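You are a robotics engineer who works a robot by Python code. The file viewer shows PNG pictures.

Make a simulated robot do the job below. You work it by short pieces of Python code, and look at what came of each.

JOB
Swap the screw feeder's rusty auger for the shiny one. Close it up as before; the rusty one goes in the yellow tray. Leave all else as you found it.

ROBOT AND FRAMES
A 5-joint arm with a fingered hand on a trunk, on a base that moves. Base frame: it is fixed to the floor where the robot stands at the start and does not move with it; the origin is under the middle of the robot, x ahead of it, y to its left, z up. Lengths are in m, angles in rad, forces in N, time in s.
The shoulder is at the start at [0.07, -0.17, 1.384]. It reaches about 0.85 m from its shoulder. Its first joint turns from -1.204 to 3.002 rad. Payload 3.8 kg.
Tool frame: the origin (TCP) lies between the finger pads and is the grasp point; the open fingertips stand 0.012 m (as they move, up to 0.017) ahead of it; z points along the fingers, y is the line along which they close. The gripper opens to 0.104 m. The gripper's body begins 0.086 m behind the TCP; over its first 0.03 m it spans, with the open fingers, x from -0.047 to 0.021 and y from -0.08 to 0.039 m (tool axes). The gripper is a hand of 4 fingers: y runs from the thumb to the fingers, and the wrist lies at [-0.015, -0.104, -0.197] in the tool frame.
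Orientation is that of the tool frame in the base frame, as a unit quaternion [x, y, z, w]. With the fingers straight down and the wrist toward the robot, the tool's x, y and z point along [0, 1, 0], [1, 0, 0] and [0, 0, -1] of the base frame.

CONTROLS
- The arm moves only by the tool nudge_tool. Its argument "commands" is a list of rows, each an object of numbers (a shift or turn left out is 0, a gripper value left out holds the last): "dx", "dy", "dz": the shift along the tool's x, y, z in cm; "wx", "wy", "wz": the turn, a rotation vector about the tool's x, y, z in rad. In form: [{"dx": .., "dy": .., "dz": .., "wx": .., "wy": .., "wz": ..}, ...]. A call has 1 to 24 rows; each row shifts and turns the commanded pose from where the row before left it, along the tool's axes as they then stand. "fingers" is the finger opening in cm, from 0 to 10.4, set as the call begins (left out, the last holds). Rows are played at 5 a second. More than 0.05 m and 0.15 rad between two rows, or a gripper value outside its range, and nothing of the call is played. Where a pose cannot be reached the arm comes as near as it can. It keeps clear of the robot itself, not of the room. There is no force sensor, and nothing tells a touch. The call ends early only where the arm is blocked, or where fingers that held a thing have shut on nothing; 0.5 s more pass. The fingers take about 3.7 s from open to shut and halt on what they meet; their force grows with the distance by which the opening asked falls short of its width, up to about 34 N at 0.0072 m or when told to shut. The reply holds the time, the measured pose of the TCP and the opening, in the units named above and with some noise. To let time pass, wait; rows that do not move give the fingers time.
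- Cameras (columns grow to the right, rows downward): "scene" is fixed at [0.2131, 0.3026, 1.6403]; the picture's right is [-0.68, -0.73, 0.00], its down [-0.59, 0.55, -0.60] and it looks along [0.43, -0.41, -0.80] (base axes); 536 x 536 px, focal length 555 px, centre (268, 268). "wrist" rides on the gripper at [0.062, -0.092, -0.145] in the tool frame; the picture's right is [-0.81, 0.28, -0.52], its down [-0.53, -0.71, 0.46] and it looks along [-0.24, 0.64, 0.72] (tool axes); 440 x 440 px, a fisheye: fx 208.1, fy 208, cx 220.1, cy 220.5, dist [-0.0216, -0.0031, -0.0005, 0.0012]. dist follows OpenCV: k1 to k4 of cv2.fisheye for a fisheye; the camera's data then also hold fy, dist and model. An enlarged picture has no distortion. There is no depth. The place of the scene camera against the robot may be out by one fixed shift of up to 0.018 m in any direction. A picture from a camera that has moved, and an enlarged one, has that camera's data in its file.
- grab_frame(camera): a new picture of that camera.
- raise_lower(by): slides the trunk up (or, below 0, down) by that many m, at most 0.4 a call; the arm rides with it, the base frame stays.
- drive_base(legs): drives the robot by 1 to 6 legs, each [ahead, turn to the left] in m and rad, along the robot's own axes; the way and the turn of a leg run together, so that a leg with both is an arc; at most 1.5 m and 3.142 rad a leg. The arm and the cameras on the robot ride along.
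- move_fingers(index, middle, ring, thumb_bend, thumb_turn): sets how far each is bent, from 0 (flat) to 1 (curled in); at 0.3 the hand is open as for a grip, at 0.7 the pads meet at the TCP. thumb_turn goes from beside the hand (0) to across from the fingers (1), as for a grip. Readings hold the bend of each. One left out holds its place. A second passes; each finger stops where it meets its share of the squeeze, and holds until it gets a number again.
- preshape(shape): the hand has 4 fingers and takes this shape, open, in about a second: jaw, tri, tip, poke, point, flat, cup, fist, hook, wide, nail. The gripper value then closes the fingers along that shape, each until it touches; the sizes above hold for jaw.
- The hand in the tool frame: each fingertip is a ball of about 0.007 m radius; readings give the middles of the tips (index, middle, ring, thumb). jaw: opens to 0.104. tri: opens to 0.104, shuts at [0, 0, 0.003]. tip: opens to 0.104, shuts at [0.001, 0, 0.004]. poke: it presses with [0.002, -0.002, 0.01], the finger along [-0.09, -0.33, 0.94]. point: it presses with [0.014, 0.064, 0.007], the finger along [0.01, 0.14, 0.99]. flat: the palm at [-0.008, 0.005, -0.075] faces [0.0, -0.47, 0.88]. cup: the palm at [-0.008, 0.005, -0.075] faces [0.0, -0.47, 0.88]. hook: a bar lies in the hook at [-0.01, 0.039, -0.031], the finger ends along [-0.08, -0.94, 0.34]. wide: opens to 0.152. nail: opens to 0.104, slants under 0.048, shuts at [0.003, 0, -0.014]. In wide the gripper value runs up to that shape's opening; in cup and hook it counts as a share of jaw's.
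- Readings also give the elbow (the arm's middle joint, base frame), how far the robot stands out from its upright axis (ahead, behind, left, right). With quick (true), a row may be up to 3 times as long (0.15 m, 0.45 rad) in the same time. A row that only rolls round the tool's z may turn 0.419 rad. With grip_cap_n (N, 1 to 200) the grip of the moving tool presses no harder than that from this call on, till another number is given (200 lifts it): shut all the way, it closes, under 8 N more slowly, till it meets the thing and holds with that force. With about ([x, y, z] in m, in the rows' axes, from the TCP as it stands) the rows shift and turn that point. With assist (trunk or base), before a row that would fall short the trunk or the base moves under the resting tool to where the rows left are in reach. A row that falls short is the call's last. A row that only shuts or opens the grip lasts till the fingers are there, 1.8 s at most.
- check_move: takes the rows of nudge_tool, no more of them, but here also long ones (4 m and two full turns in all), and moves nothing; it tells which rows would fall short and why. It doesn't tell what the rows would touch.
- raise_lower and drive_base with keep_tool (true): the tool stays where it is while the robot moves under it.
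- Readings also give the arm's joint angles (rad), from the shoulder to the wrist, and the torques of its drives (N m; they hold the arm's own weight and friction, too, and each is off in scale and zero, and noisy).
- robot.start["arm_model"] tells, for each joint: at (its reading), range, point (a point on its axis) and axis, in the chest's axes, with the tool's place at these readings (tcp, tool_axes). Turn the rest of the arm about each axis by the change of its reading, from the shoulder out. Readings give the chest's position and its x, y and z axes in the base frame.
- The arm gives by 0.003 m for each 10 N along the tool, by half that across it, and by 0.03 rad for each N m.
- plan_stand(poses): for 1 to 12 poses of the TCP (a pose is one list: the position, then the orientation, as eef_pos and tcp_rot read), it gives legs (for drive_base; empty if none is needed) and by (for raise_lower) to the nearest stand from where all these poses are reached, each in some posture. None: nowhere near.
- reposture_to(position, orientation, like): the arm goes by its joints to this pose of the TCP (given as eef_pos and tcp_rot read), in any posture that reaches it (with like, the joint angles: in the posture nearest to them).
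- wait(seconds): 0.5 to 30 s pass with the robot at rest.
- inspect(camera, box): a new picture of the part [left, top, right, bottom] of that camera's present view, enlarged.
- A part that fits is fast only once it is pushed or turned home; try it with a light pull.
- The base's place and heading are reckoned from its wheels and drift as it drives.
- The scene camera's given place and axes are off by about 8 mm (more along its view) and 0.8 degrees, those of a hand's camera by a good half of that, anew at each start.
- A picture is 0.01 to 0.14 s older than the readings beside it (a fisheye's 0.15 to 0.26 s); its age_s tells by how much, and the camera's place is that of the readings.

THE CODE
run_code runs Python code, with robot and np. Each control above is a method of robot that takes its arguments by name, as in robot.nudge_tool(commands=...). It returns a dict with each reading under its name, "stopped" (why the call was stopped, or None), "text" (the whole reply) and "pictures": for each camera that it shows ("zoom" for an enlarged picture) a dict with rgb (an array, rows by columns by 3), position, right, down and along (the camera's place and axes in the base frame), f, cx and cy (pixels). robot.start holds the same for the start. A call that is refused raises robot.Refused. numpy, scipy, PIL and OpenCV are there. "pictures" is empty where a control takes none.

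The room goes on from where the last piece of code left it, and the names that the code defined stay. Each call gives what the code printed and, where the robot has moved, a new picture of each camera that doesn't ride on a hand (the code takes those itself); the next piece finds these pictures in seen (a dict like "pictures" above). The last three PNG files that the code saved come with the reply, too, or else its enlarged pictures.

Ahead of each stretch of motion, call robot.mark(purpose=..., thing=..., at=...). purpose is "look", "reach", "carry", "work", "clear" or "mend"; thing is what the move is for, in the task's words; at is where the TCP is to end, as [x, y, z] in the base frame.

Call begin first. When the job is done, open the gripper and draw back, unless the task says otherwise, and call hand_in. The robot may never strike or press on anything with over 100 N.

Request:
begin()

```text
The code runs in /workdir/runs/start0.
time_s: 0.0
eef_pos: [0.3927, -0.3034, 1.0274]
tcp_rot: [0.707, 0.707, 0.0, -0.001]
finger_gap: 0.1037
shape: jaw
bend: [0.3, 0.3, 0.3, 0.3, 0.97]
fingertips: [[0.0054, 0.0584, 0.0026], [-0.011, 0.0587, 0.0039], [-0.0274, 0.0591, 0.0001], [0.0001, -0.0588, 0.0024]]
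joint angles: [-0.925, 2.056, 0.0, 2.32, 0.0, -0.747, 2.056]
joint torques: [7.81, 5.26, 0.23, 1.3, -0.1, -0.34, 0.11]
elbow: [0.2133, -0.471, 1.4543]
trunk travel left (down, up): [-0.836, 0.104]
robot x, y, heading: [-0.0005, -0.0035, 0.002]
stands out: [0.468, 0.272, 0.309, 0.55]
chest position: [0.001, -0.0009, 1.3839]
chest axes: [[1.0, 0.0, 0.0], [0.0, 1.0, 0.0002], [0.0, -0.0002, 1.0]]
at 0 s; pictures: scene
```

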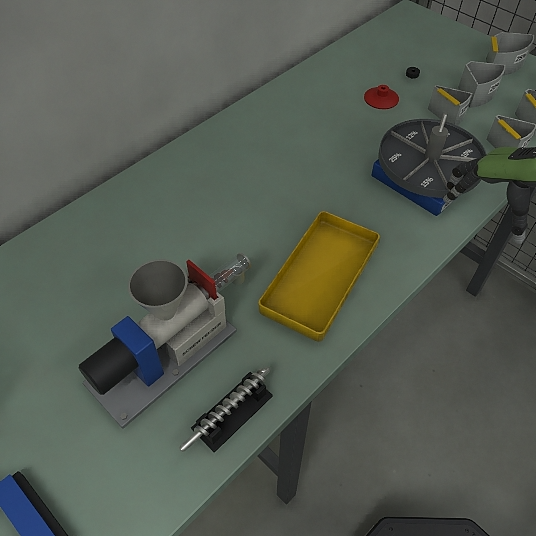

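```python
import pprint
print({k:v for k,v in robot.start.items() if k not in('pictures',)})
s=robot.start['pictures']['scene']
print({k:v for k,v in s.items() if k!='rgb'})
from PIL import Image
Z={}
for n,b in dict(a=[70,230,280,440],b=[170,230,270,330],c=[170,355,280,465]).items():
    r=robot.inspect(camera='scene',box=b)
    Z[n]=r['pictures']['zoom']
    Image.fromarray(Z[n]['rgb']).save(f'z{n}.png')
    print({k:v for k,v in Z[n].items() if k!='rgb'},Z[n]['rgb'].shape)
```

```text
{'stopped': None, 'text': 'time_s: 0.0\neef_pos: [0.3927, -0.3034, 1.0274]\ntcp_rot: [0.707, 0.707, 0.0, -0.001]\nfinger_gap: 0.1037\nshape: jaw\nbend: [0.3, 0.3, 0.3, 0.3, 0.97]\nfingertips: [[0.0054, 0.0584, 0.0026], [-0.011, 0.0587, 0.0039], [-0.0274, 0.0591, 0.0001], [0.0001, -0.0588, 0.0024]]\njoint angles: [-0.925, 2.056, 0.0, 2.32, 0.0, -0.747, 2.056]\njoint torques: [7.81, 5.26, 0.23, 1.3, -0.1, -0.34, 0.11]\nelbow: [0.2133, -0.471, 1.4543]\ntrunk travel left (down, up): [-0.836, 0.104]\nrobot x, y, heading: [-0.0005, -0.0035, 0.002]\nstands out: [0.468, 0.272, 0.309, 0.55]\nchest position: [0.001, -0.0009, 1.3839]\nchest axes: [[1.0, 0.0, 0.0], [0.0, 1.0, 0.0002], [0.0, -0.0002, 1.0]]', 'time_s': 0.0, 'eef_pos': [0.3927, -0.3034, 1.0274], 'tcp_rot': [0.707, 0.707, 0.0, -0.001], 'finger_gap': 0.1037, 'shape': 'jaw', 'bend': [0.3, 0.3, 0.3, 0.3, 0.97], 'fingertips': [[0.0054, 0.0584, 0.0026], [-0.011, 0.0587, 0.0039], [-0.0274, 0.0591, 0.0001], [0.0001, -0.0588, 0.0024]], 'joint angles': [-0.925, 2.056, 0.0, 2.32, 0.0, -0.747, 2.056], 'joint torques': [7.81, 5.26, 0.23, 1.3, -0.1, -0.34, 0.11], 'elbow': [0.2133, -0.471, 1.4543], 'trunk travel left (down, up)': [-0.836, 0.104], 'robot x, y, heading': [-0.0005, -0.0035, 0.002], 'stands out': [0.468, 0.272, 0.309, 0.55], 'chest position':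 [0.001, -0.0009, 1.3839], 'chest axes': [[1.0, 0.0, 0.0], [0.0, 1.0, 0.0002], [0.0, -0.0002, 1.0]], 'arm_model': {'at': [-0.92485, 2.05617, 0.0, 2.31884, 0.0, -0.74787, 2.05617], 'range': [[-1.15192, 2.96706], [-0.40143, 2.56563], [0.0, 0.0], [0.03491, 2.51327], [0.0, 0.0], [-2.00713, 2.00713], [-3.00197, 3.00197]], 'point': [[0.0699, -0.1001, 0.0001], [0.0699, -0.1692, 0.0001], [0.1079, -0.2593, 0.0287], [0.2143, -0.4695, 0.0718], [0.2515, -0.4342, -0.0086], [0.2877, -0.3183, -0.1583], [0.3208, -0.3183, -0.2022]], 'axis': [[0.0, -1.0, 0.0002], [-0.6019, 0.0002, 0.7986], [0.0, 0.0, 0.0], [0.7064, 0.4666, 0.5323], [0.0, 0.0, 0.0], [0.7064, 0.4666, 0.5323], [0.6019, -0.0001, -0.7986]], 'slides': [False, False, False, False, False, False, False], 'tcp': [0.3922, -0.3033, -0.3555], 'tool_axes': [[0.0, 1.0, -0.0001], [1.0, 0.0, 0.0001], [0.0001, -0.0001, -1.0]]}}
{'position': array([0.2131, 0.3026, 1.6403]), 'right': array([-0.6832, -0.7302,  0.    ]), 'down': array([-0.5867,  0.5489, -0.5954]), 'along': array([ 0.4348, -0.4068, -0.8034]), 'f': 555.1, 'cx': 268.0, 'cy': 268.0, 'age_s': 0.101}
{'position': array([0.2131, 0.3026, 1.6403]), 'right': array([-0.6832, -0.7302,  0.    ]), 'down': array([-0.5867,  0.5489, -0.5954]), 'along': array([ 0.4348, -0.4068, -0.8034]), 'f': 1416.9, 'cx': 505.4, 'cy': 97.0, 'age_s': 0.101} (536, 536, 3)
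{'position': array([0.2131, 0.3026, 1.6403]), 'right': array([-0.6832, -0.7302,  0.    ]), 'down': array([-0.5867,  0.5489, -0.5954]), 'along': array([ 0.4348, -0.4068, -0.8034]), 'f': 2975.5, 'cx': 525.3, 'cy': 203.7, 'age_s': 0.101} (536, 536, 3)
{'position': array([0.2131, 0.3026, 1.6403]), 'right': array([-0.6832, -0.7302,  0.    ]), 'down': array([-0.5867,  0.5489, -0.5954]), 'along': array([ 0.4348, -0.4068, -0.8034]), 'f': 2705.0, 'cx': 477.5, 'cy': -423.9, 'age_s': 0.101} (536, 536, 3)
at 0 s; pictures: za.png, zb.png, zc.png
```

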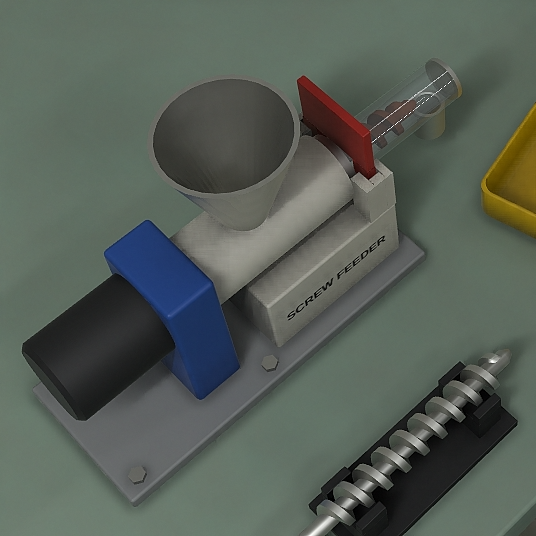

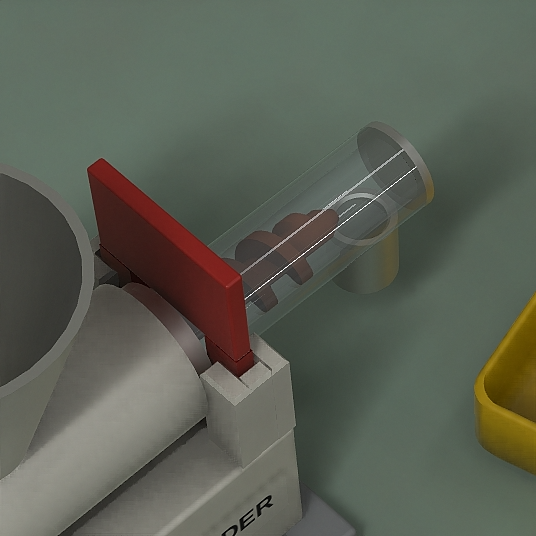

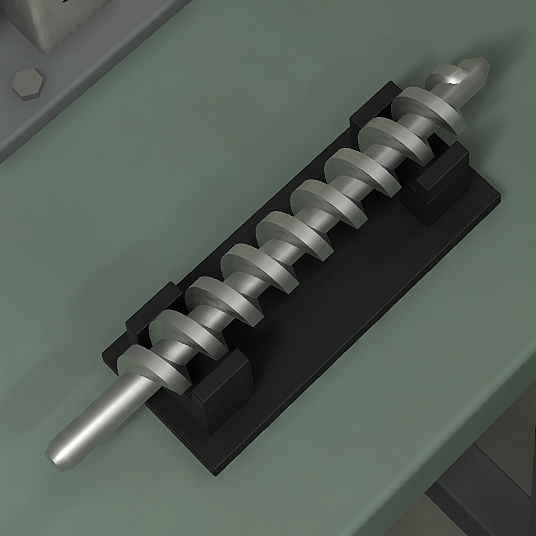

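```python
def zoom(cam,b,name):
    r=robot.inspect(camera=cam,box=b)
    p=r['pictures']['zoom']; Z[name]=p
    Image.fromarray(p['rgb']).resize((1072,1072),Image.LANCZOS).save(name+'.png')
    return p
def grab(cam,name,sc=2):
    r=robot.grab_frame(camera=cam)
    p=r['pictures'][cam]; Z[name]=p
    im=Image.fromarray(p['rgb']); im.resize((im.width*sc,im.height*sc),Image.LANCZOS).save(name+'.png')
    return p
w=grab('wrist','w0'); print({k:v for k,v in w.items() if k!='rgb'})
zoom('scene',[175,240,265,330],'s1')
zoom('scene',[228,350,288,410],'s2');
```

```text
{'position': array([ 0.3009, -0.2405,  1.1729]), 'right': array([ 0.2746, -0.8106,  0.5172]), 'down': array([-0.7132, -0.5325, -0.4559]), 'along': array([ 0.6449, -0.2437, -0.7244]), 'f': 208.1, 'cx': 220.1, 'cy': 220.5, 'fy': 208.0, 'dist': array([-0.0216, -0.0031, -0.0005,  0.0012]), 'model': 'fisheye', 'age_s': 0.226}
at 0 s; pictures: w0.png, s1.png, s2.png
```

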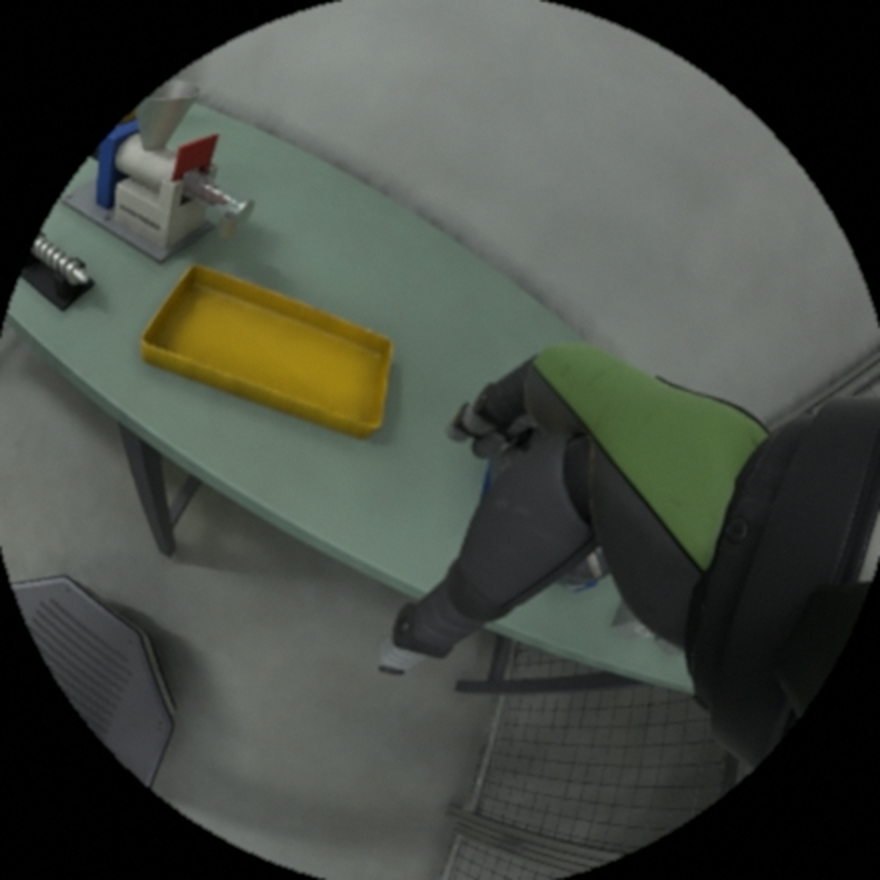

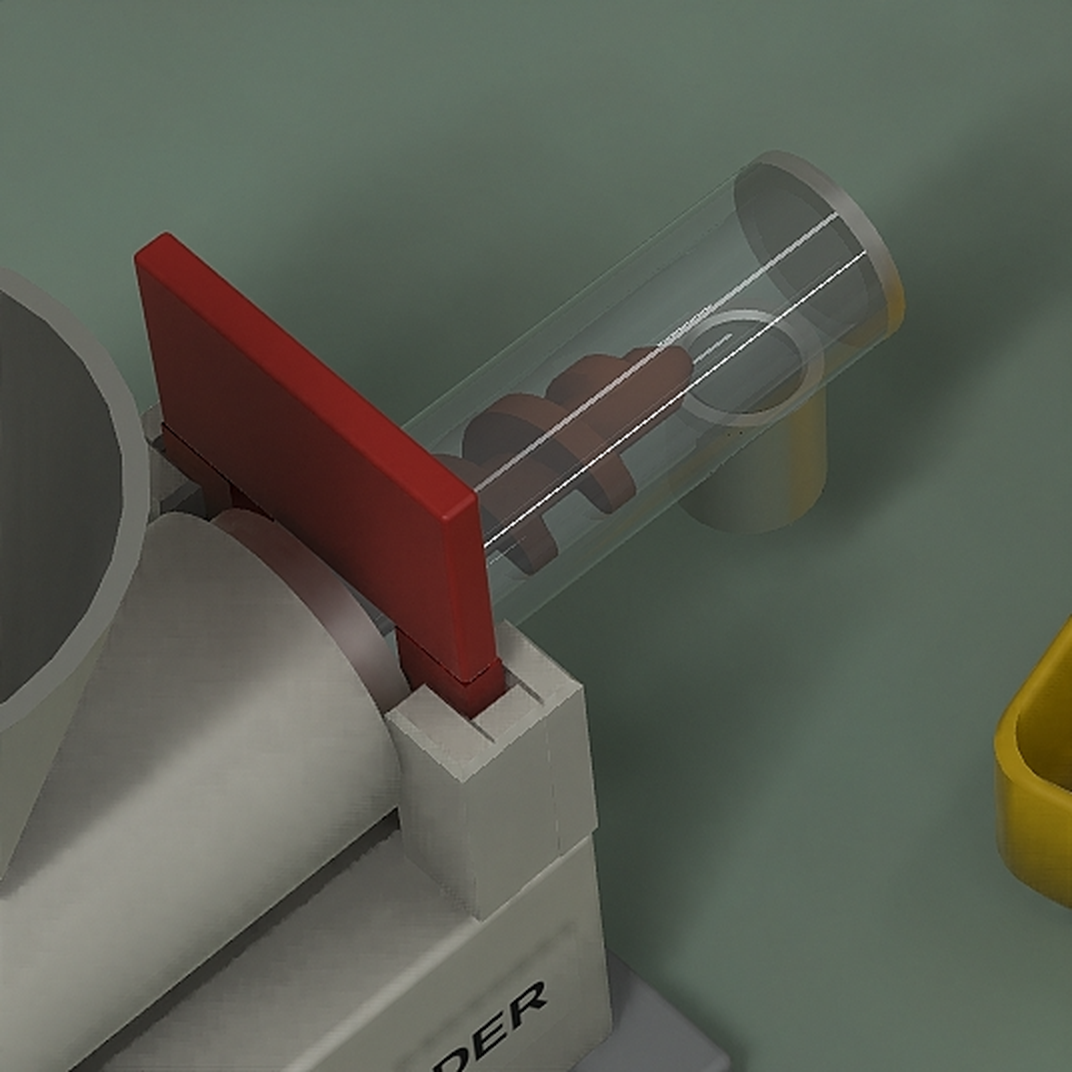

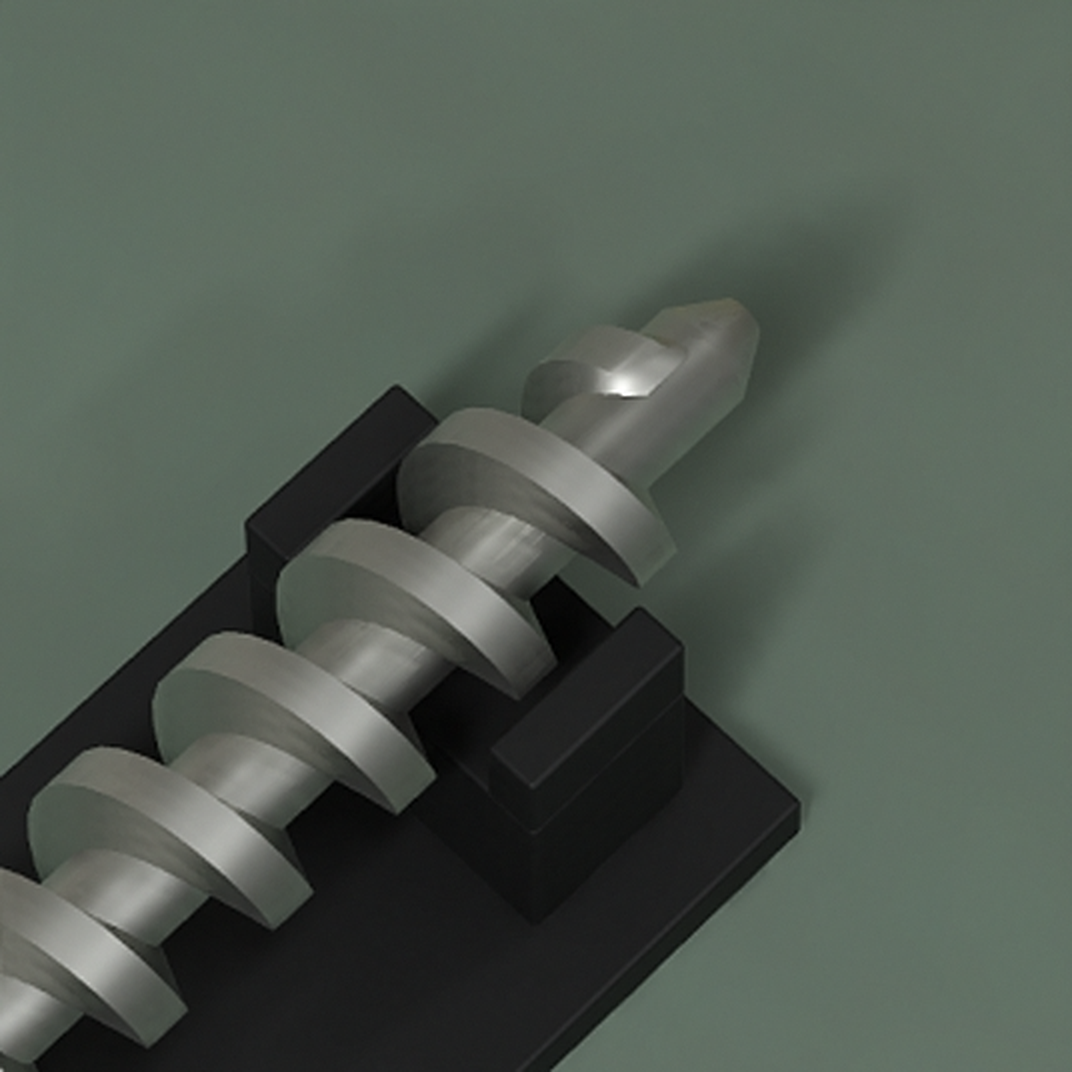

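```python
p=zoom('wrist',[60,50,140,130],'w1'); print({k:v for k,v in p.items() if k!='rgb'},p['rgb'].shape)
p=zoom('wrist',[5,35,215,245],'w2'); print({k:v for k,v in p.items() if k!='rgb'})
zoom('scene',[170,400,230,460],'s3');
```

```text
{'position': array([ 0.3009, -0.2405,  1.1729]), 'right': array([ 0.2746, -0.8106,  0.5172]), 'down': array([-0.7132, -0.5325, -0.4559]), 'along': array([ 0.6449, -0.2437, -0.7244]), 'f': 258.0, 'cx': 553.1, 'cy': 553.1, 'age_s': 0.226} (440, 440, 3)
{'position': array([ 0.3009, -0.2405,  1.1729]), 'right': array([ 0.2746, -0.8106,  0.5172]), 'down': array([-0.7132, -0.5325, -0.4559]), 'along': array([ 0.6449, -0.2437, -0.7244]), 'f': 187.1, 'cx': 401.1, 'cy': 401.1, 'age_s': 0.226}
at 0 s; pictures: w1.png, w2.png, s3.png
```

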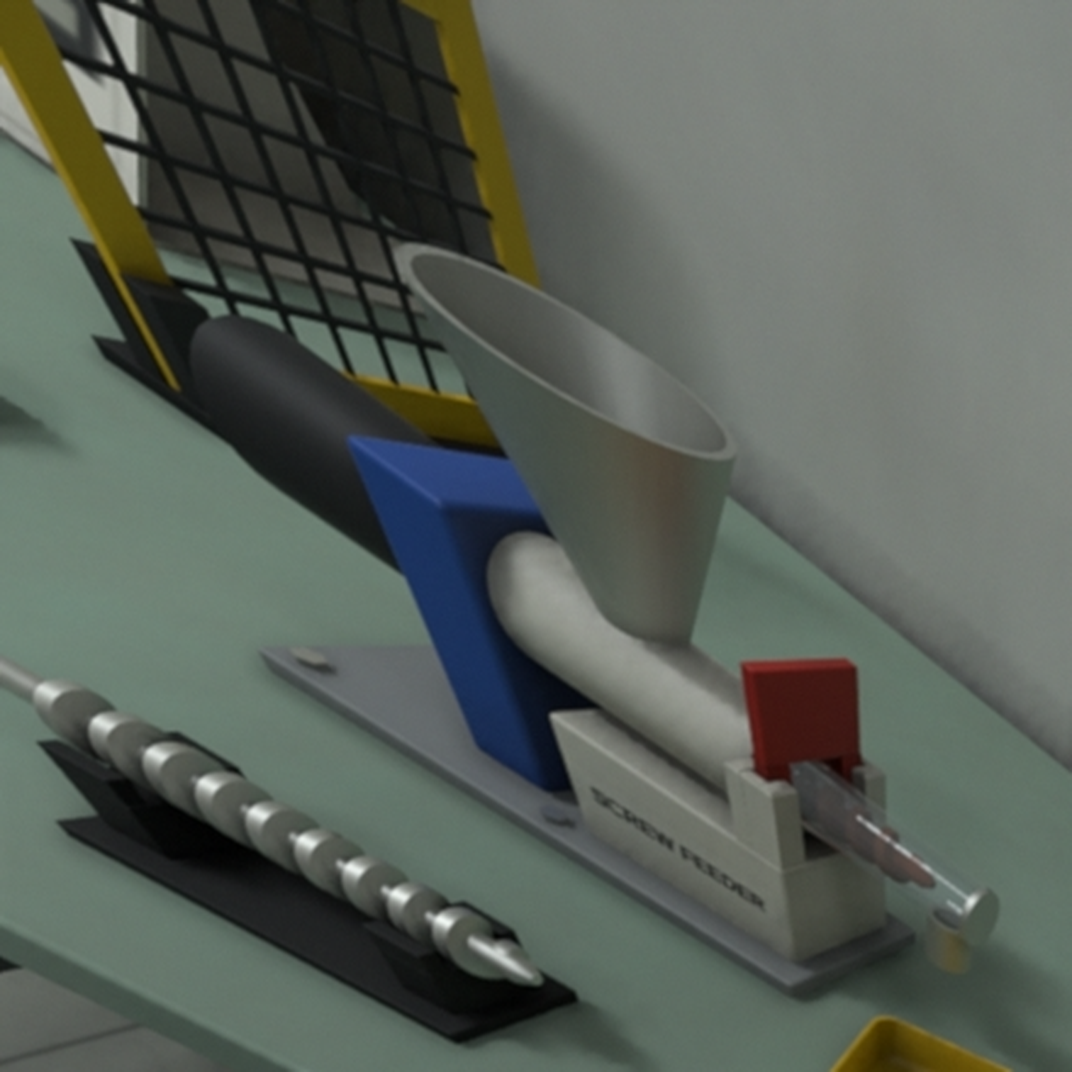

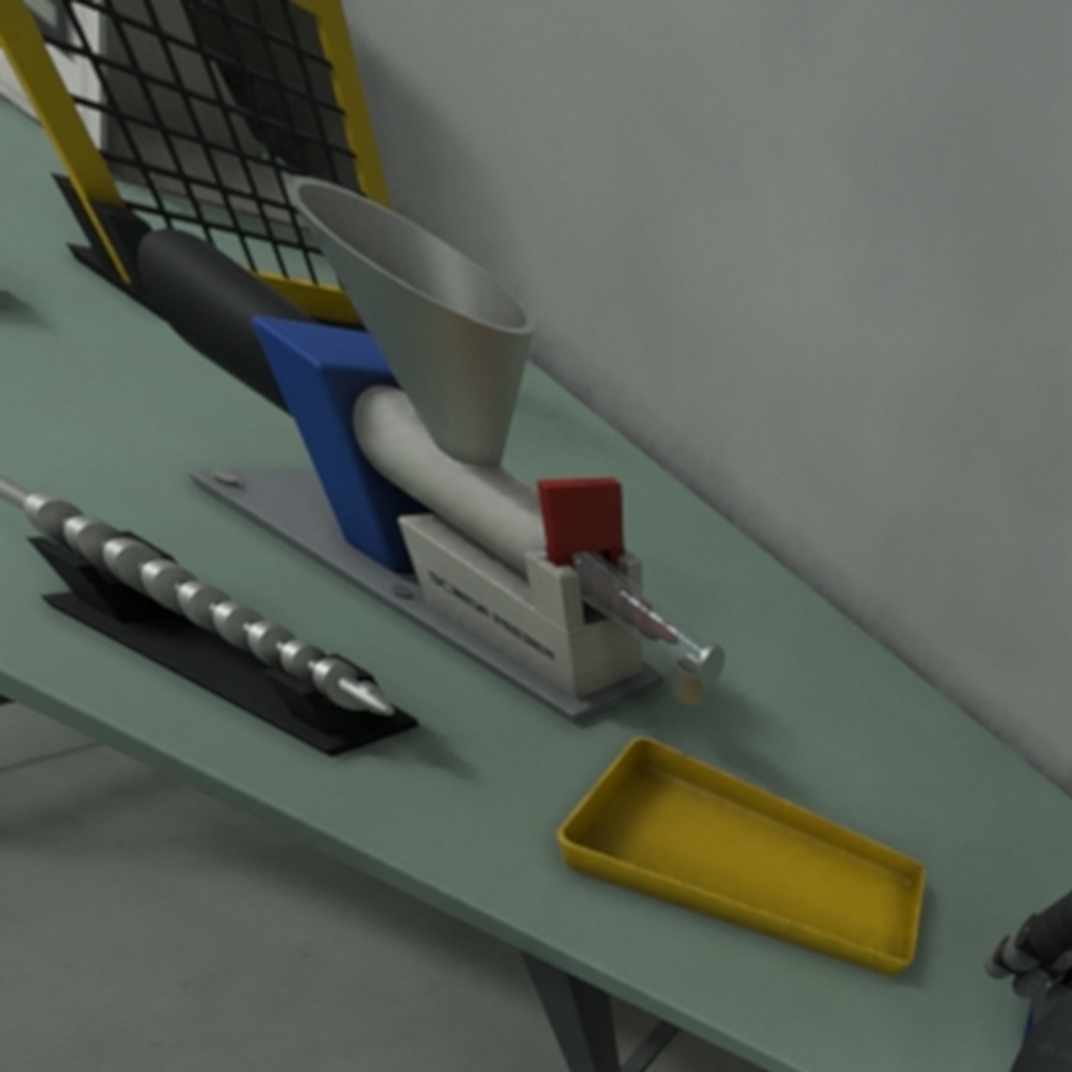

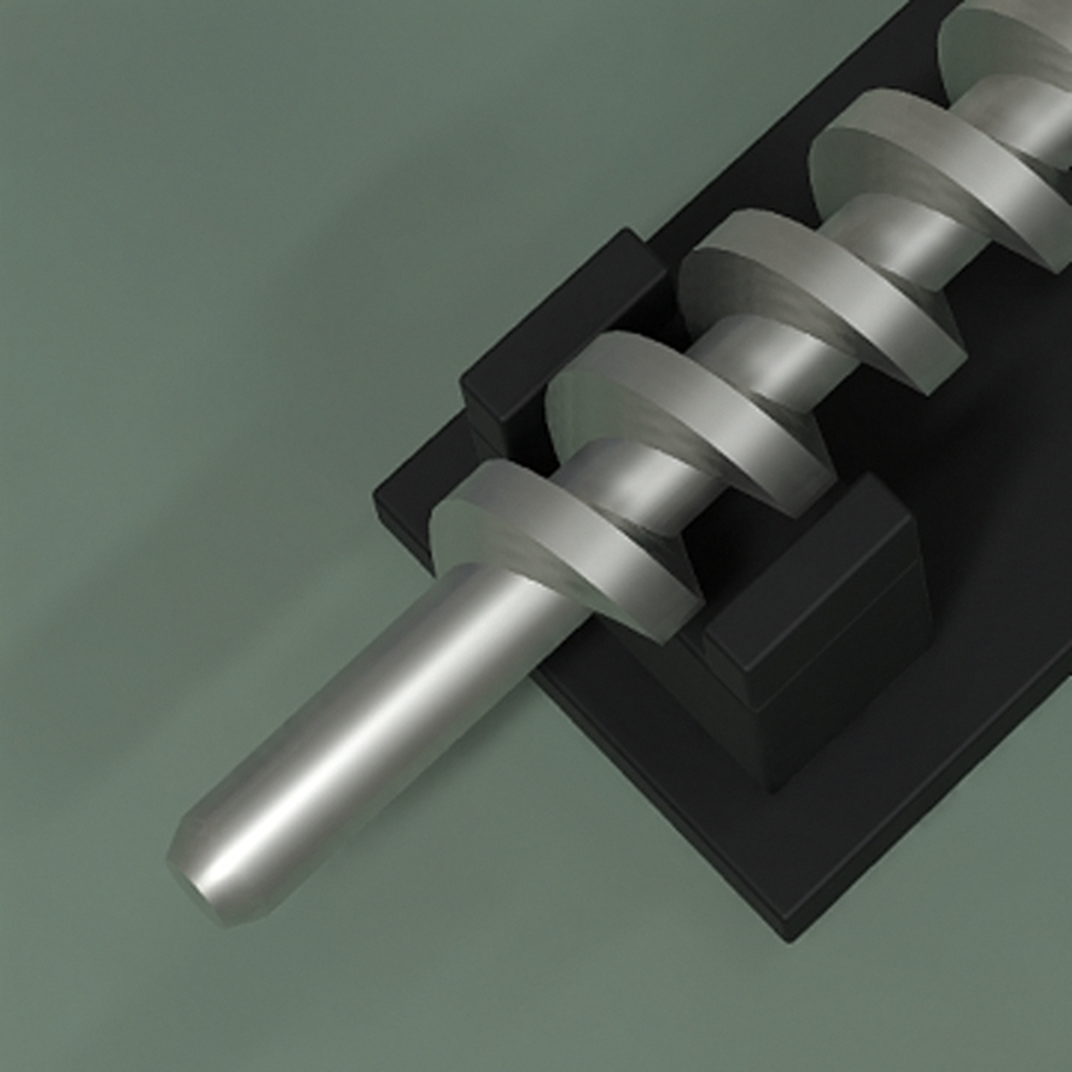

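```python
import cv2
from scipy.spatial.transform import Rotation as Rot
np.set_printoptions(precision=4,suppress=True,linewidth=150)
def ray(p,u,v,disp=1072):
    if isinstance(p,str): p=Z[p]
    k=p['rgb'].shape[1]/disp
    u=u*k; v=v*k
    if p.get('model')=='fisheye':
        K=np.array([[p['f'],0,p['cx']],[0,p['fy'],p['cy']],[0,0,1]])
        x,y=cv2.fisheye.undistortPoints(np.array([[[u,v]]],float),K,np.array(p['dist']))[0,0]
    else:
        x=(u-p['cx'])/p['f']; y=(v-p['cy'])/p['f']
    d=p['along']+x*p['right']+y*p['down']
    return np.array(p['position']),d/np.linalg.norm(d)
def tri(*rays):
    A=np.zeros((3,3));b=np.zeros(3)
    for o,d in rays:
        M=np.eye(3)-np.outer(d,d);A+=M;b+=M@o
    X=np.linalg.solve(A,b)
    return X,[round(float(np.linalg.norm(np.cross(X-o,d))),4) for o,d in rays]
def onz(r,z):
    o,d=r; return o+d*(z-o[2])/d[2]
def proj(p,X,disp=1072):
    if isinstance(p,str): p=Z[p]
    X=np.atleast_2d(X)-p['position']
    c=np.stack([X@p['right'],X@p['down'],X@p['along']],1)
    if p.get('model')=='fisheye':
        r=np.hypot(c[:,0],c[:,1]);th=np.arctan2(r,c[:,2]);k=p['dist']
        td=th*(1+k[0]*th**2+k[1]*th**4+k[2]*th**6+k[3]*th**8)
        uv=np.stack([p['f']*td*c[:,0]/r+p['cx'],p['fy']*td*c[:,1]/r+p['cy']],1)
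    else:
        uv=np.stack([p['f']*c[:,0]/c[:,2]+p['cx'],p['f']*c[:,1]/c[:,2]+p['cy']],1)
    return uv*disp/p['rgb'].shape[1]
P={'clipnear':(ray('s1',477,493),ray('w1',752,668)),
'clipfar':(ray('s1',167,233),ray('w1',855,665)),
'plate nf':(ray('za',425,250,536),ray('w1',793,985)),
'plate nb':(ray('za',133,500,536),ray('w1',260,652)),
'bolt1':(ray('za',136,474,536),ray('w1',310,655)),
'bolt2':(ray('za',269,361,536),ray('w1',558,813)),
'cap':(ray('s1',826,240),ray('w1',984,917)),
'tip':(ray('s2',745,315),ray('w1',540,980)),
'rest nf':(ray('s2',800,803),ray('w1',456,1033)),
'rest nb':(ray('s3',790,922),ray('w1',58,823)),
'post':(ray('s1',583,686),ray('w1',775,797)),
}
for k,v in P.items(): print(k,*tri(*v))
```

```text
Traceback (most recent call last):
  File "code4", line 36, in <module>
    'plate nf':(ray('za',425,250,536),ray('w1',793,985)),
                ~~~^^^^^^^^^^^^^^^^^^
  File "code4", line 5, in ray
    if isinstance(p,str): p=Z[p]
                            ~^^^
KeyError: 'za'
at 0 s; pictures: none, as the robot has not moved
```

```python
Z['za']=Z['a']
P={'clipnear':(ray('s1',477,493),ray('w1',752,668)),
'clipfar':(ray('s1',167,233),ray('w1',855,665)),
'plate nf':(ray('za',425,250,536),ray('w1',793,985)),
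'plate nb':(ray('za',133,500,536),ray('w1',260,652)),
'bolt1':(ray('za',136,474,536),ray('w1',310,655)),
'bolt2':(ray('za',269,361,536),ray('w1',558,813)),
'cap':(ray('s1',826,240),ray('w1',984,917)),
'tip':(ray('s2',745,315),ray('w1',540,980)),
'rest nf':(ray('s2',800,803),ray('w1',456,1033)),
'rest nb':(ray('s3',790,922),ray('w1',58,823)),
'post':(ray('s1',583,686),ray('w1',775,797)),
}
for k,v in P.items(): print(k,*tri(*v))
```

```text
clipnear [0.6007 0.0441 0.9865] [0.0007, 0.0007]
clipfar [0.6582 0.0465 0.9853] [0.0008, 0.0008]
plate nf [0.5819 0.027  0.8577] [0.0011, 0.0011]
plate nb [0.5732 0.2553 0.8568] [0.0003, 0.0003]
bolt1 [0.5832 0.2455 0.8617] [0.0003, 0.0003]
bolt2 [0.5873 0.147  0.8615] [0.0001, 0.0001]
cap [ 0.6341 -0.0394  0.9304] [0.0006, 0.0006]
tip [0.4842 0.0449 0.8842] [0.0008, 0.0008]
rest nf [0.4592 0.0624 0.8553] [0.0002, 0.0002]
rest nb [0.4541 0.1813 0.8549] [0.0, 0.0]
post [0.5946 0.0362 0.9437] [0.0002, 0.0002]
at 0 s; pictures: none, as the robot has not moved
```

```python
from scipy.optimize import least_squares
AM=robot.start['arm_model']
q0=np.array(AM['at']);PT=np.array(AM['point']);AX=np.array(AM['axis']);RG=np.array(AM['range'])
T0=np.array(AM['tcp']);R0=np.array(AM['tool_axes']).T
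JI=[0,1,3,5,6]
def fk(q,full=False):
    R=np.eye(3);t=np.zeros(3);pts=[]
    for i in JI:
        pts.append(R@PT[i]+t)
        Ri=Rot.from_rotvec(AX[i]/np.linalg.norm(AX[i])*(q[i]-q0[i])).as_matrix()
        ti=PT[i]-Ri@PT[i]
        t=R@ti+t;R=R@Ri
    if full: return R@T0+t,R@R0,pts
    return R@T0+t,R@R0
def Rz(a): return Rot.from_rotvec([0,0,a]).as_matrix()
def Rx(a): return Rot.from_rotvec([a,0,0]).as_matrix()
def Ry(a): return Rot.from_rotvec([0,a,0]).as_matrix()
def q7(x):
    q=np.zeros(7);q[JI]=x[:5];return q
def ik(p,R,base=(0,0,0),x0=None,tries=1):
    B=Rz(base[2]);pl=B.T@(np.array(p)-[base[0],base[1],0]);Rl=B.T@R
    def f(x):
        t,Rr=fk(q7(x))
        return np.r_[t+[0,0,x[5]]-pl,0.3*Rot.from_matrix(Rr@Rl.T).as_rotvec()]
    lo=np.r_[RG[JI,0],0.55];hi=np.r_[RG[JI,1],1.487]
    out=[]
    rs=np.random.RandomState(0)
    for k in range(tries):
        xs=(np.r_[q0[JI],1.384] if x0 is None else np.clip(x0,lo+1e-6,hi-1e-6)) if k==0 else lo+(hi-lo)*rs.rand(6)
        s=least_squares(f,xs,bounds=(lo,hi),max_nfev=60)
        e=np.linalg.norm(s.fun)
        if tries==1: return s.x,e
        if e<1e-3 and not any(np.abs(s.x-o).max()<0.02 for o in out): out.append(s.x)
    return out
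RD=np.array([[0,1,0],[1,0,0],[0,0,-1.]]).T
for p in [(0.3927,-0.3034,1.0274),(0.63,0,0.93),(0.63,-0.05,0.93),(0.63,-0.15,0.93),(0.48,0.1,0.885),(0.5,-0.12,0.87)]:
    print(p,ik(p,RD,tries=10))
for rows in [[dict(dz=5)],[dict(dz=10)],[dict(dz=20)],[dict(dx=10)],[dict(dx=30,dy=24,dz=10)],[dict(dy=20)]]:
    print(rows,robot.check_move(commands=rows)['text'])
```

```text
(0.3927, -0.3034, 1.0274) [array([-0.9249,  2.0583,  2.3174, -0.7463,  2.0584,  1.3828])]
(0.63, 0, 0.93) [array([ 2.2161, -0.2494,  0.1605, -1.7307,  0.2496,  0.7269])]
(0.63, -0.05, 0.93) [array([ 2.2158, -0.1678,  0.2058, -1.7757,  0.168 ,  0.711 ])]
(0.63, -0.15, 0.93) [array([ 2.1963, -0.0065,  0.2826, -1.8329,  0.0067,  0.6991])]
(0.48, 0.1, 0.885) []
(0.5, -0.12, 0.87) []
[{'dz': 5}] would fall short: row 1 (row 1: the arm can't take that pose from this posture; short by 0.049 m and 0.0 rad; the last pose is in reach with the trunk moved by -0.05 m; with assist the robot looks for a place from which the rows are in reach)
fingertips at the last pose, as now bent (base frame): [[0.45, -0.298, 0.975], [0.451, -0.315, 0.974], [0.451, -0.332, 0.978], [0.333, -0.304, 0.976]]
[{'dz': 10}] would fall short: row 1 (row 1: the arm can't take that pose from this posture; short by 0.099 m and 0.0 rad; the last pose is in reach with the trunk moved by -0.1 m; with assist the robot looks for a place from which the rows are in reach)
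fingertips at the last pose, as now bent (base frame): [[0.45, -0.298, 0.925], [0.451, -0.315, 0.924], [0.451, -0.332, 0.928], [0.333, -0.304, 0.926]]
[{'dz': 20}] would fall short: row 1 (row 1: the arm can't take that pose from this posture; short by 0.199 m and 0.0 rad; the last pose is in reach with the trunk moved by -0.2 m; with assist the robot looks for a place from which the rows are in reach)
fingertips at the last pose, as now bent (base frame): [[0.45, -0.298, 0.825], [0.451, -0.315, 0.824], [0.451, -0.332, 0.828], [0.333, -0.304, 0.826]]
[{'dx': 10}] would fall short: row 1 (row 1: the arm can't take that pose from this posture; short by 0.098 m and 0.0 rad; no clear posture reaches the last pose from here; with assist the robot looks for a place from which the rows are in reach)
fingertips at the last pose, as now bent (base frame): [[0.45, -0.198, 1.025], [0.451, -0.215, 1.024], [0.451, -0.232, 1.028], [0.333, -0.204, 1.026]]
[{'dx': 30, 'dy': 24, 'dz': 10}] would fall short: row 1 (row 1: the arm can't take that pose from this posture; short by 0.396 m and 0.0 rad; no clear posture reaches the last pose from here; with assist the robot looks for a place from which the rows are in reach)
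fingertips at the last pose, as now bent (base frame): [[0.69, 0.002, 0.925], [0.691, -0.015, 0.924], [0.691, -0.032, 0.928], [0.573, -0.004, 0.926]]
[{'dy': 20}] would fall short: row 1 (row 1: the arm can't take that pose from this posture; short by 0.188 m and 0.0 rad; the last pose is in reach with the trunk moved by -0.6 m; with assist the robot looks for a place from which the rows are in reach)
fingertips at the last pose, as now bent (base frame): [[0.65, -0.298, 1.025], [0.651, -0.315, 1.024], [0.651, -0.332, 1.028], [0.533, -0.304, 1.026]]
at 0 s; pictures: scene
```

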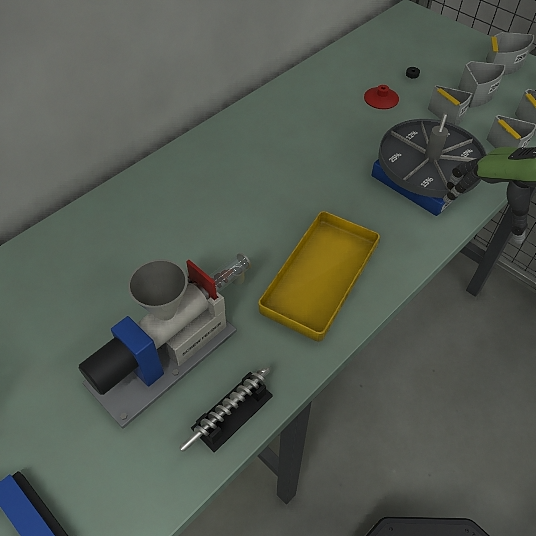

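```python
zoom('scene',[115,245,235,365],'s4')
zoom('scene',[245,200,395,350],'s5')
zoom('scene',[336,20,536,220],'s6');
```

```text
at 0 s; pictures: s4.png, s5.png, s6.png
```

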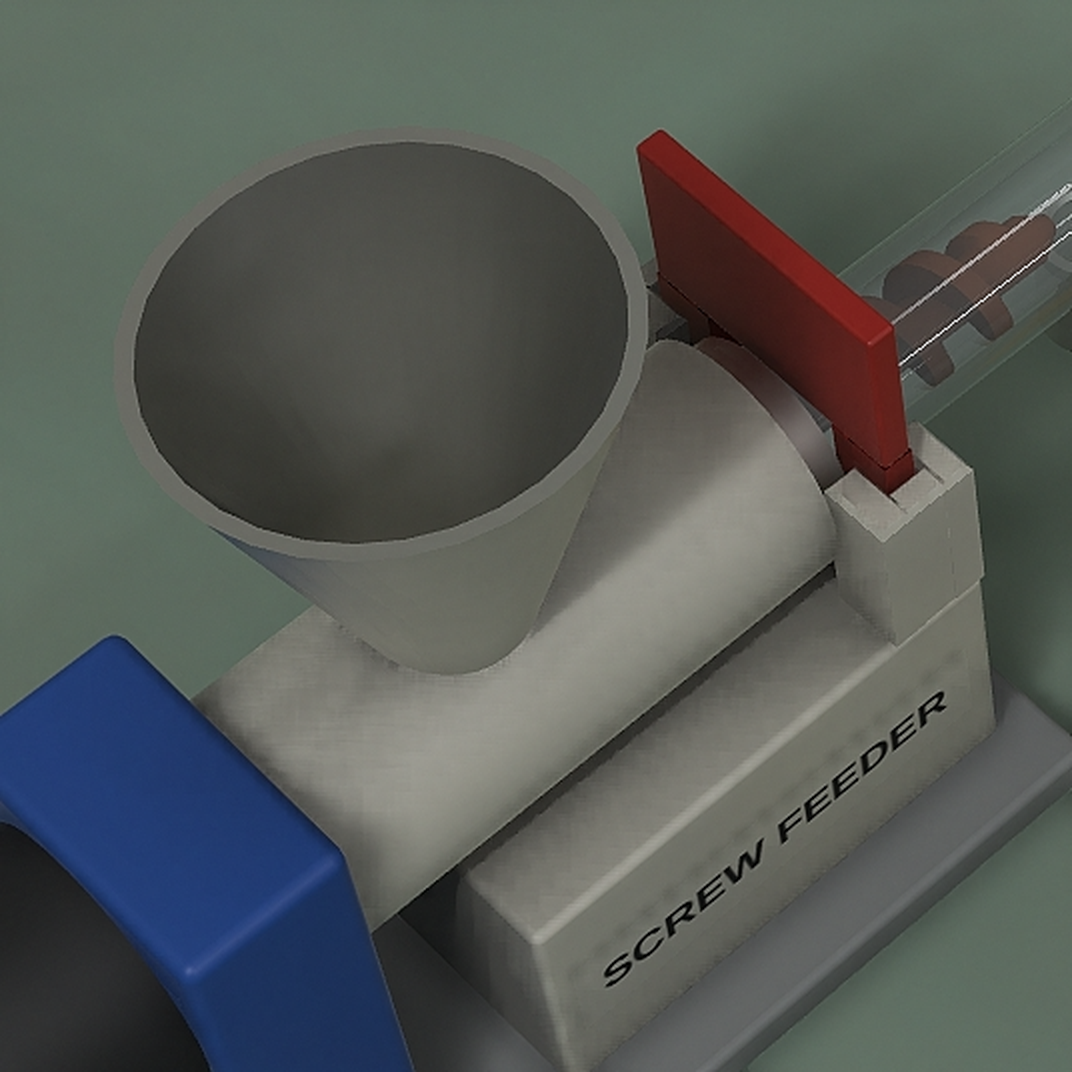

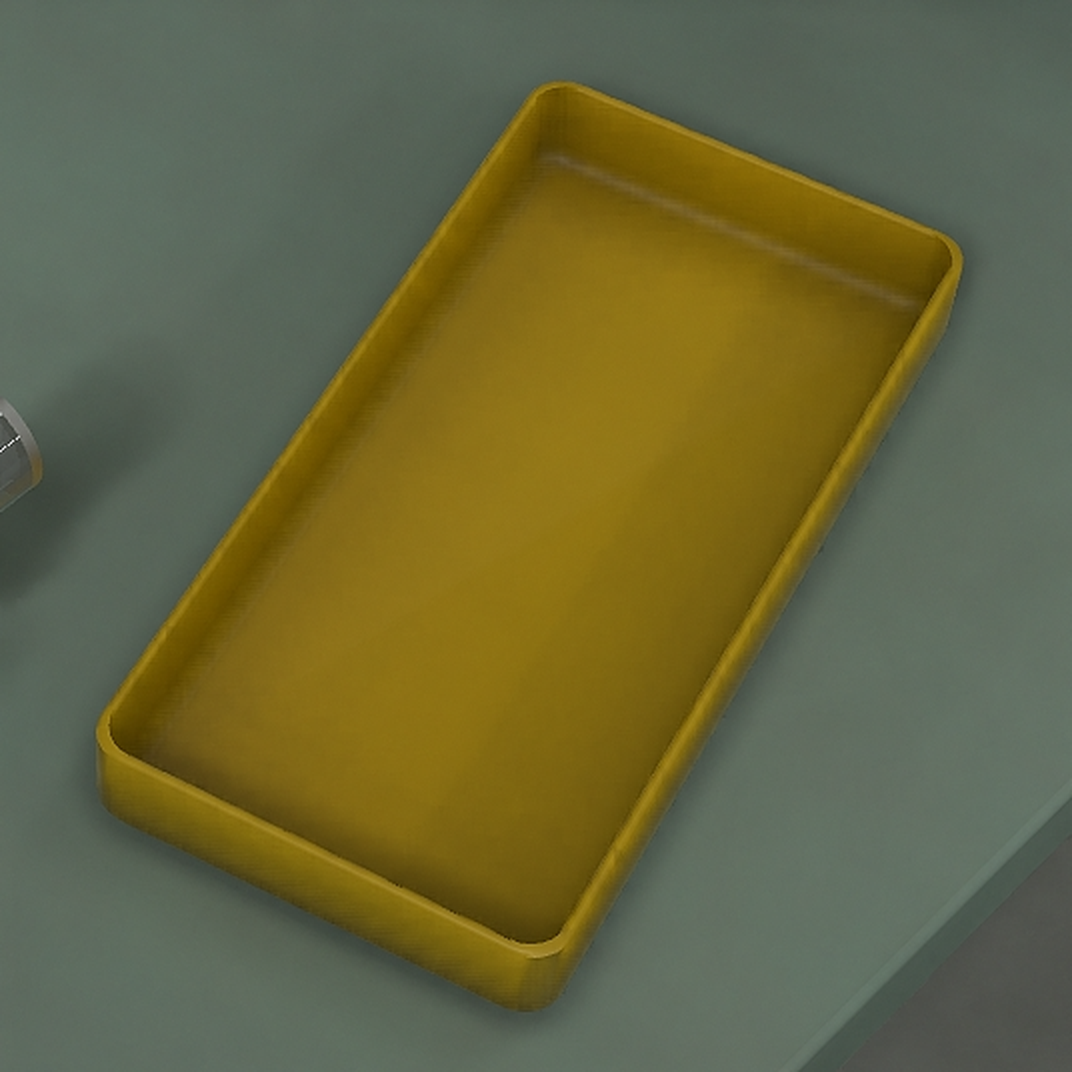

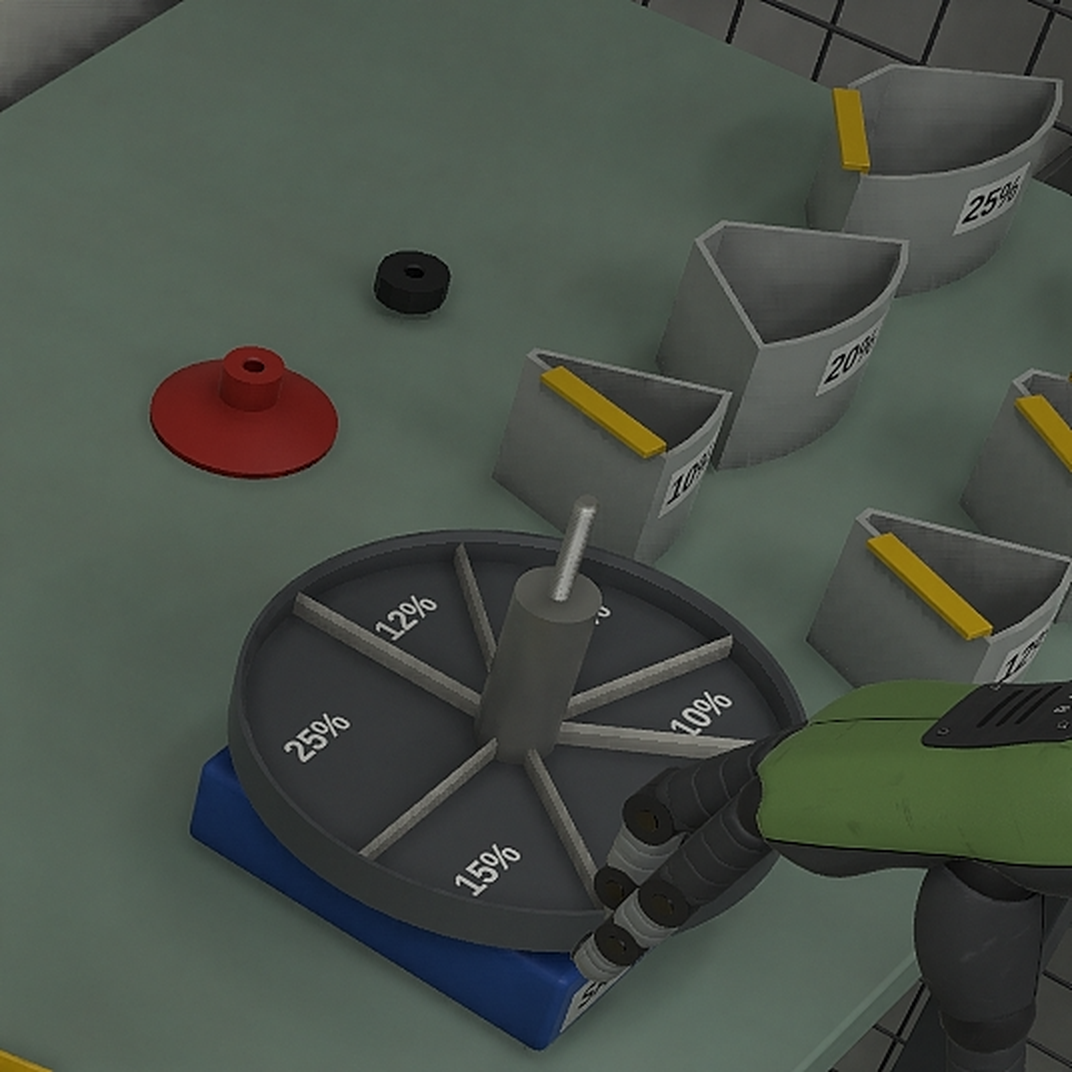

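```python
print('tray')
for a,b in [((103,735),(643,738)),((552,953),(561,833)),((960,245),(905,962)),((555,84),(924,864))]:
    print(*tri(ray('s5',*a),ray('w2',*b)))
Z['s0']=robot.start['pictures']['scene']
print('table edge',onz(ray('s5',785,1070),.851),onz(ray('s5',1070,785),.851),onz(ray('s0',170,535,536),.851),onz(ray('s6',800,1070),.851))
print('far edge',onz(ray('s0',0,245,536),.851),onz(ray('s0',400,0,536),.851))
print('leg foot',onz(ray('s0',285,503,536),0),onz(ray('s0',297,495,536),0),onz(ray('s0',474,296,536),0))
print('divider',onz(ray('s6',192,832),.851),onz(ray('s6',540,1050),.851),onz(ray('s6',586,500),1.0),onz(ray('s6',518,745),.90))
print('blue thing',onz(ray('s0',20,472,536),.86))
print('hopper')
for z in (1.01,1.02,1.03):
    pts=np.array([onz(ray('s4',*a),z) for a in [(113,365),(400,126),(648,315),(370,560),(200,200),(560,180),(560,487),(190,510)]])
    A=np.c_[2*pts[:,:2],np.ones(8)];s=np.linalg.lstsq(A,(pts[:,:2]**2).sum(1),rcond=None)[0]
    c=np.r_[s[:2],z];r=np.sqrt(s[2]+s[0]**2+s[1]**2)
    t=np.linspace(0,6.28,50);uv=proj('w1',c+r*np.c_[np.cos(t),np.sin(t),0*t])
    print(c,r,uv.min(0),uv.max(0))
print('shiny',onz(ray('s2',745,315),.884),onz(ray('s3',190,892),.884))
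print('cheeks')
for z in (.878,.882):
    print([onz(ray('s2',*a),z) for a in [(397,384),(245,525),(640,607),(684,648),(532,787),(490,748)]])
print('rusty tip',onz(ray('s1',685,358),.930))
```

```text
tray
[ 0.5827 -0.0246  0.8768] [0.0013, 0.0013]
[ 0.4726 -0.0565  0.8817] [0.0002, 0.0002]
[ 0.5418 -0.2793  0.8745] [0.0043, 0.0043]
[ 0.6532 -0.2482  0.8739] [0.0004, 0.0004]
table edge [ 0.4271 -0.0874  0.851 ] [ 0.4314 -0.1925  0.851 ] [0.411  0.2926 0.851 ] [ 0.4426 -0.475   0.851 ]
far edge [1.0128 0.2245 0.851 ] [ 1.0631 -0.9908  0.851 ]
leg foot [ 0.4703 -0.0032  0.    ] [ 0.4625 -0.0429  0.    ] [ 0.5116 -0.9769  0.    ]
divider [ 0.6673 -0.4095  0.851 ] [ 0.5111 -0.4157  0.851 ] [ 0.5949 -0.4939  1.    ] [ 0.5877 -0.4858  0.9   ]
blue thing [0.6134 0.3951 0.86  ]
hopper
[0.6402 0.1127 1.01  ] 0.04090781580985732 [485.1497 356.5095] [788.6083 542.8474]
[0.6334 0.1158 1.02  ] 0.04025879445796198 [440.8953 298.931 ] [762.2976 498.7445]
[0.6266 0.1188 1.03  ] 0.039609773106074185 [391.142  234.6408] [733.3013 450.1289]
shiny [0.4851 0.0446 0.884 ] [0.4782 0.2178 0.884 ]
cheeks
[array([0.5026, 0.0683, 0.878 ]), array([0.5017, 0.0861, 0.878 ]), array([0.4739, 0.0671, 0.878 ]), array([0.4687, 0.0669, 0.878 ]), array([0.4683, 0.0843, 0.878 ]), array([0.4731, 0.0846, 0.878 ])]
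[array([0.5011, 0.0695, 0.882 ]), array([0.5002, 0.0872, 0.882 ]), array([0.4725, 0.0683, 0.882 ]), array([0.4674, 0.0682, 0.882 ]), array([0.4669, 0.0855, 0.882 ]), array([0.4718, 0.0857, 0.882 ])]
rusty tip [ 0.6331 -0.0131  0.93  ]
at 0 s; pictures: none, as the robot has not moved
```

```python
import time
YAW=np.radians(2.3)
def RT(phi=0,beta=0,yaw=None):
    # phi>0: fingers lean to +x ; beta>0: fingers lean to +u (toward feeder)
    return Rz(YAW if yaw is None else yaw)@Ry(-phi)@RD@Ry(beta)
print(RT(0.3,0.3)[:,2])
def ikphi(pf,Rf,base,h,x0):
    B=Rz(base[2])
    def f(x):
        t,Rr=fk(q7(x));R=Rf(x[5]);p=pf(R) if callable(pf) else pf
        return np.r_[B@t+[base[0],base[1],h]-p,0.3*Rot.from_matrix(B@Rr@R.T).as_rotvec()]
    s=least_squares(f,x0,method='lm',max_nfev=200)
    return s.x,np.linalg.norm(s.fun)
def margin(x): return np.minimum(x[:5]-RG[JI,0],RG[JI,1]-x[:5]).min()
t0=time.time()
for th in (-20,0,15,30,45,60):
    res=[]
    for bx in (0,0.05,0.1,0.14):
        for by in np.arange(-0.1,0.6,0.06):
            base=(bx,by,np.radians(th))
            x,e=ik((0.633,-0.02,0.93),RT(0.1),base)
            if e>1e-4: continue
            h=x[5];ph=[];m=[];ok=True
            for y in (0.04,0.0,-0.05,-0.11):
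                xx,e=ikphi(np.array((0.632-0.04*y,y,0.93)),lambda f:RT(f),base,h,np.r_[x[:5],0.1])
                ph.append(xx[5]);m.append(margin(xx)); ok&=e<1e-4
            if not ok: continue
            x2,e2=ik((0.483,0.1,0.884),RT(0.0),base,x)
            x3,e3=ik((0.575,-0.2,0.868),RT(0.0,0,0.25),base,x)
            res.append((th,bx,round(by,2),round(h,3),np.degrees(ph).round(0),round(min(m),2),round(e2,3),round(margin(x2),2),round(x2[5],2),round(e3,3),round(margin(x3),2),round(x3[5],2)))
    for r in res: print(*r)
print(time.time()-t0)
```

```text
[ 0.2702  0.3066 -0.9127]
0 0.05 0.32 1.17 [4. 5. 6. 6.] -0.09 0.01 0.0 1.18 0.0 0.3 1.14
0 0.05 0.38 1.175 [ 5.  6.  5. -0.] 0.1 0.0 0.24 1.21 0.0 0.3 1.09
0 0.1 0.26 1.189 [ 2.  5.  8. 12.] -0.25 0.051 0.0 1.17 0.0 0.28 1.22
0 0.1 0.32 1.209 [ 3.  5.  7. 10.] -0.0 0.008 0.0 1.19 0.0 0.27 1.21
0 0.1 0.38 1.222 [3. 5. 6. 4.] 0.21 0.0 0.11 1.23 0.0 0.27 1.17
0 0.1 0.44 1.226 [  5.   6.   4. -10.] 0.07 0.0 0.23 1.27 0.0 0.28 1.09
0 0.14 0.26 1.209 [ 1.  4.  8. 21.] -0.2 0.066 0.0 1.19 0.0 0.25 1.25
0 0.14 0.38 1.256 [ 1.  4.  8. 21.] 0.27 0.0 0.04 1.24 0.0 0.25 1.22
0 0.14 0.44 1.265 [ 3.  5.  5. -7.] 0.12 0.0 0.23 1.29 0.0 0.26 1.16
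15 0 0.2 1.26 [10.  7.  5.  5.] -0.08 0.037 0.0 1.21 0.0 0.22 1.24
15 0 0.26 1.257 [6. 6. 6. 6.] 0.14 0.0 0.02 1.26 0.0 0.23 1.23
15 0 0.32 1.26 [5. 6. 6. 2.] 0.19 0.0 0.12 1.26 0.0 0.23 1.2
15 0.05 0.2 1.269 [ 8.  6.  6. 10.] -0.03 0.032 0.0 1.21 0.0 0.23 1.28
15 0.05 0.38 1.302 [ 3.  5.  6. 17.] 0.2 0.0 0.21 1.3 0.0 0.23 1.21
15 0.1 0.44 1.348 [-1.  4.  9. 18.] 0.17 0.0 0.28 1.39 0.0 0.23 1.19
15 0.14 0.38 1.379 [11.  8.  3.  5.] 0.29 0.0 0.34 1.41 0.0 0.23 1.3
15 0.14 0.44 1.387 [ 7.  6.  7. 15.] 0.34 0.0 0.32 1.44 0.0 0.23 1.24
30 0 0.14 1.322 [11.  7.  6. 12.] -0.07 0.035 0.0 1.25 0.0 0.22 1.33
30 0 0.32 1.358 [14.  9. -4.  7.] 0.06 0.0 0.23 1.34 0.0 0.23 1.28
30 0 0.38 1.362 [ 7.  5.  8. 15.] 0.27 0.0 0.31 1.4 0.0 0.22 1.19
30 0.05 0.32 1.405 [10.  7.  4.  5.] 0.31 0.005 0.53 1.49 0.0 0.26 1.33
30 0.05 0.38 1.414 [ 7.  6.  6. 12.] 0.36 0.004 0.46 1.49 0.0 0.25 1.27
30 0.1 0.26 1.443 [7. 6. 4. 2.] 0.32 0.016 0.04 1.3 0.0 0.29 1.41
30 0.1 0.32 1.472 [7. 6. 5. 7.] 0.45 0.023 0.44 1.49 0.0 0.28 1.37
30 0.1 0.38 1.475 [ 6.  5.  7. 12.] 0.45 0.024 0.37 1.49 0.0 0.27 1.32
45 0 0.2 1.44 [8. 7. 4. 2.] 0.27 0.002 0.26 1.34 0.0 0.34 1.41
45 0 0.26 1.475 [7. 6. 5. 7.] 0.47 0.019 0.37 1.44 0.0 0.32 1.37
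60 0.14 -0.1 1.322 [ 0.  4.  7. 23.] -0.51 0.083 0.0 1.24 0.056 0.32 1.49
9.054851531982422
at 0 s; pictures: none, as the robot has not moved
```

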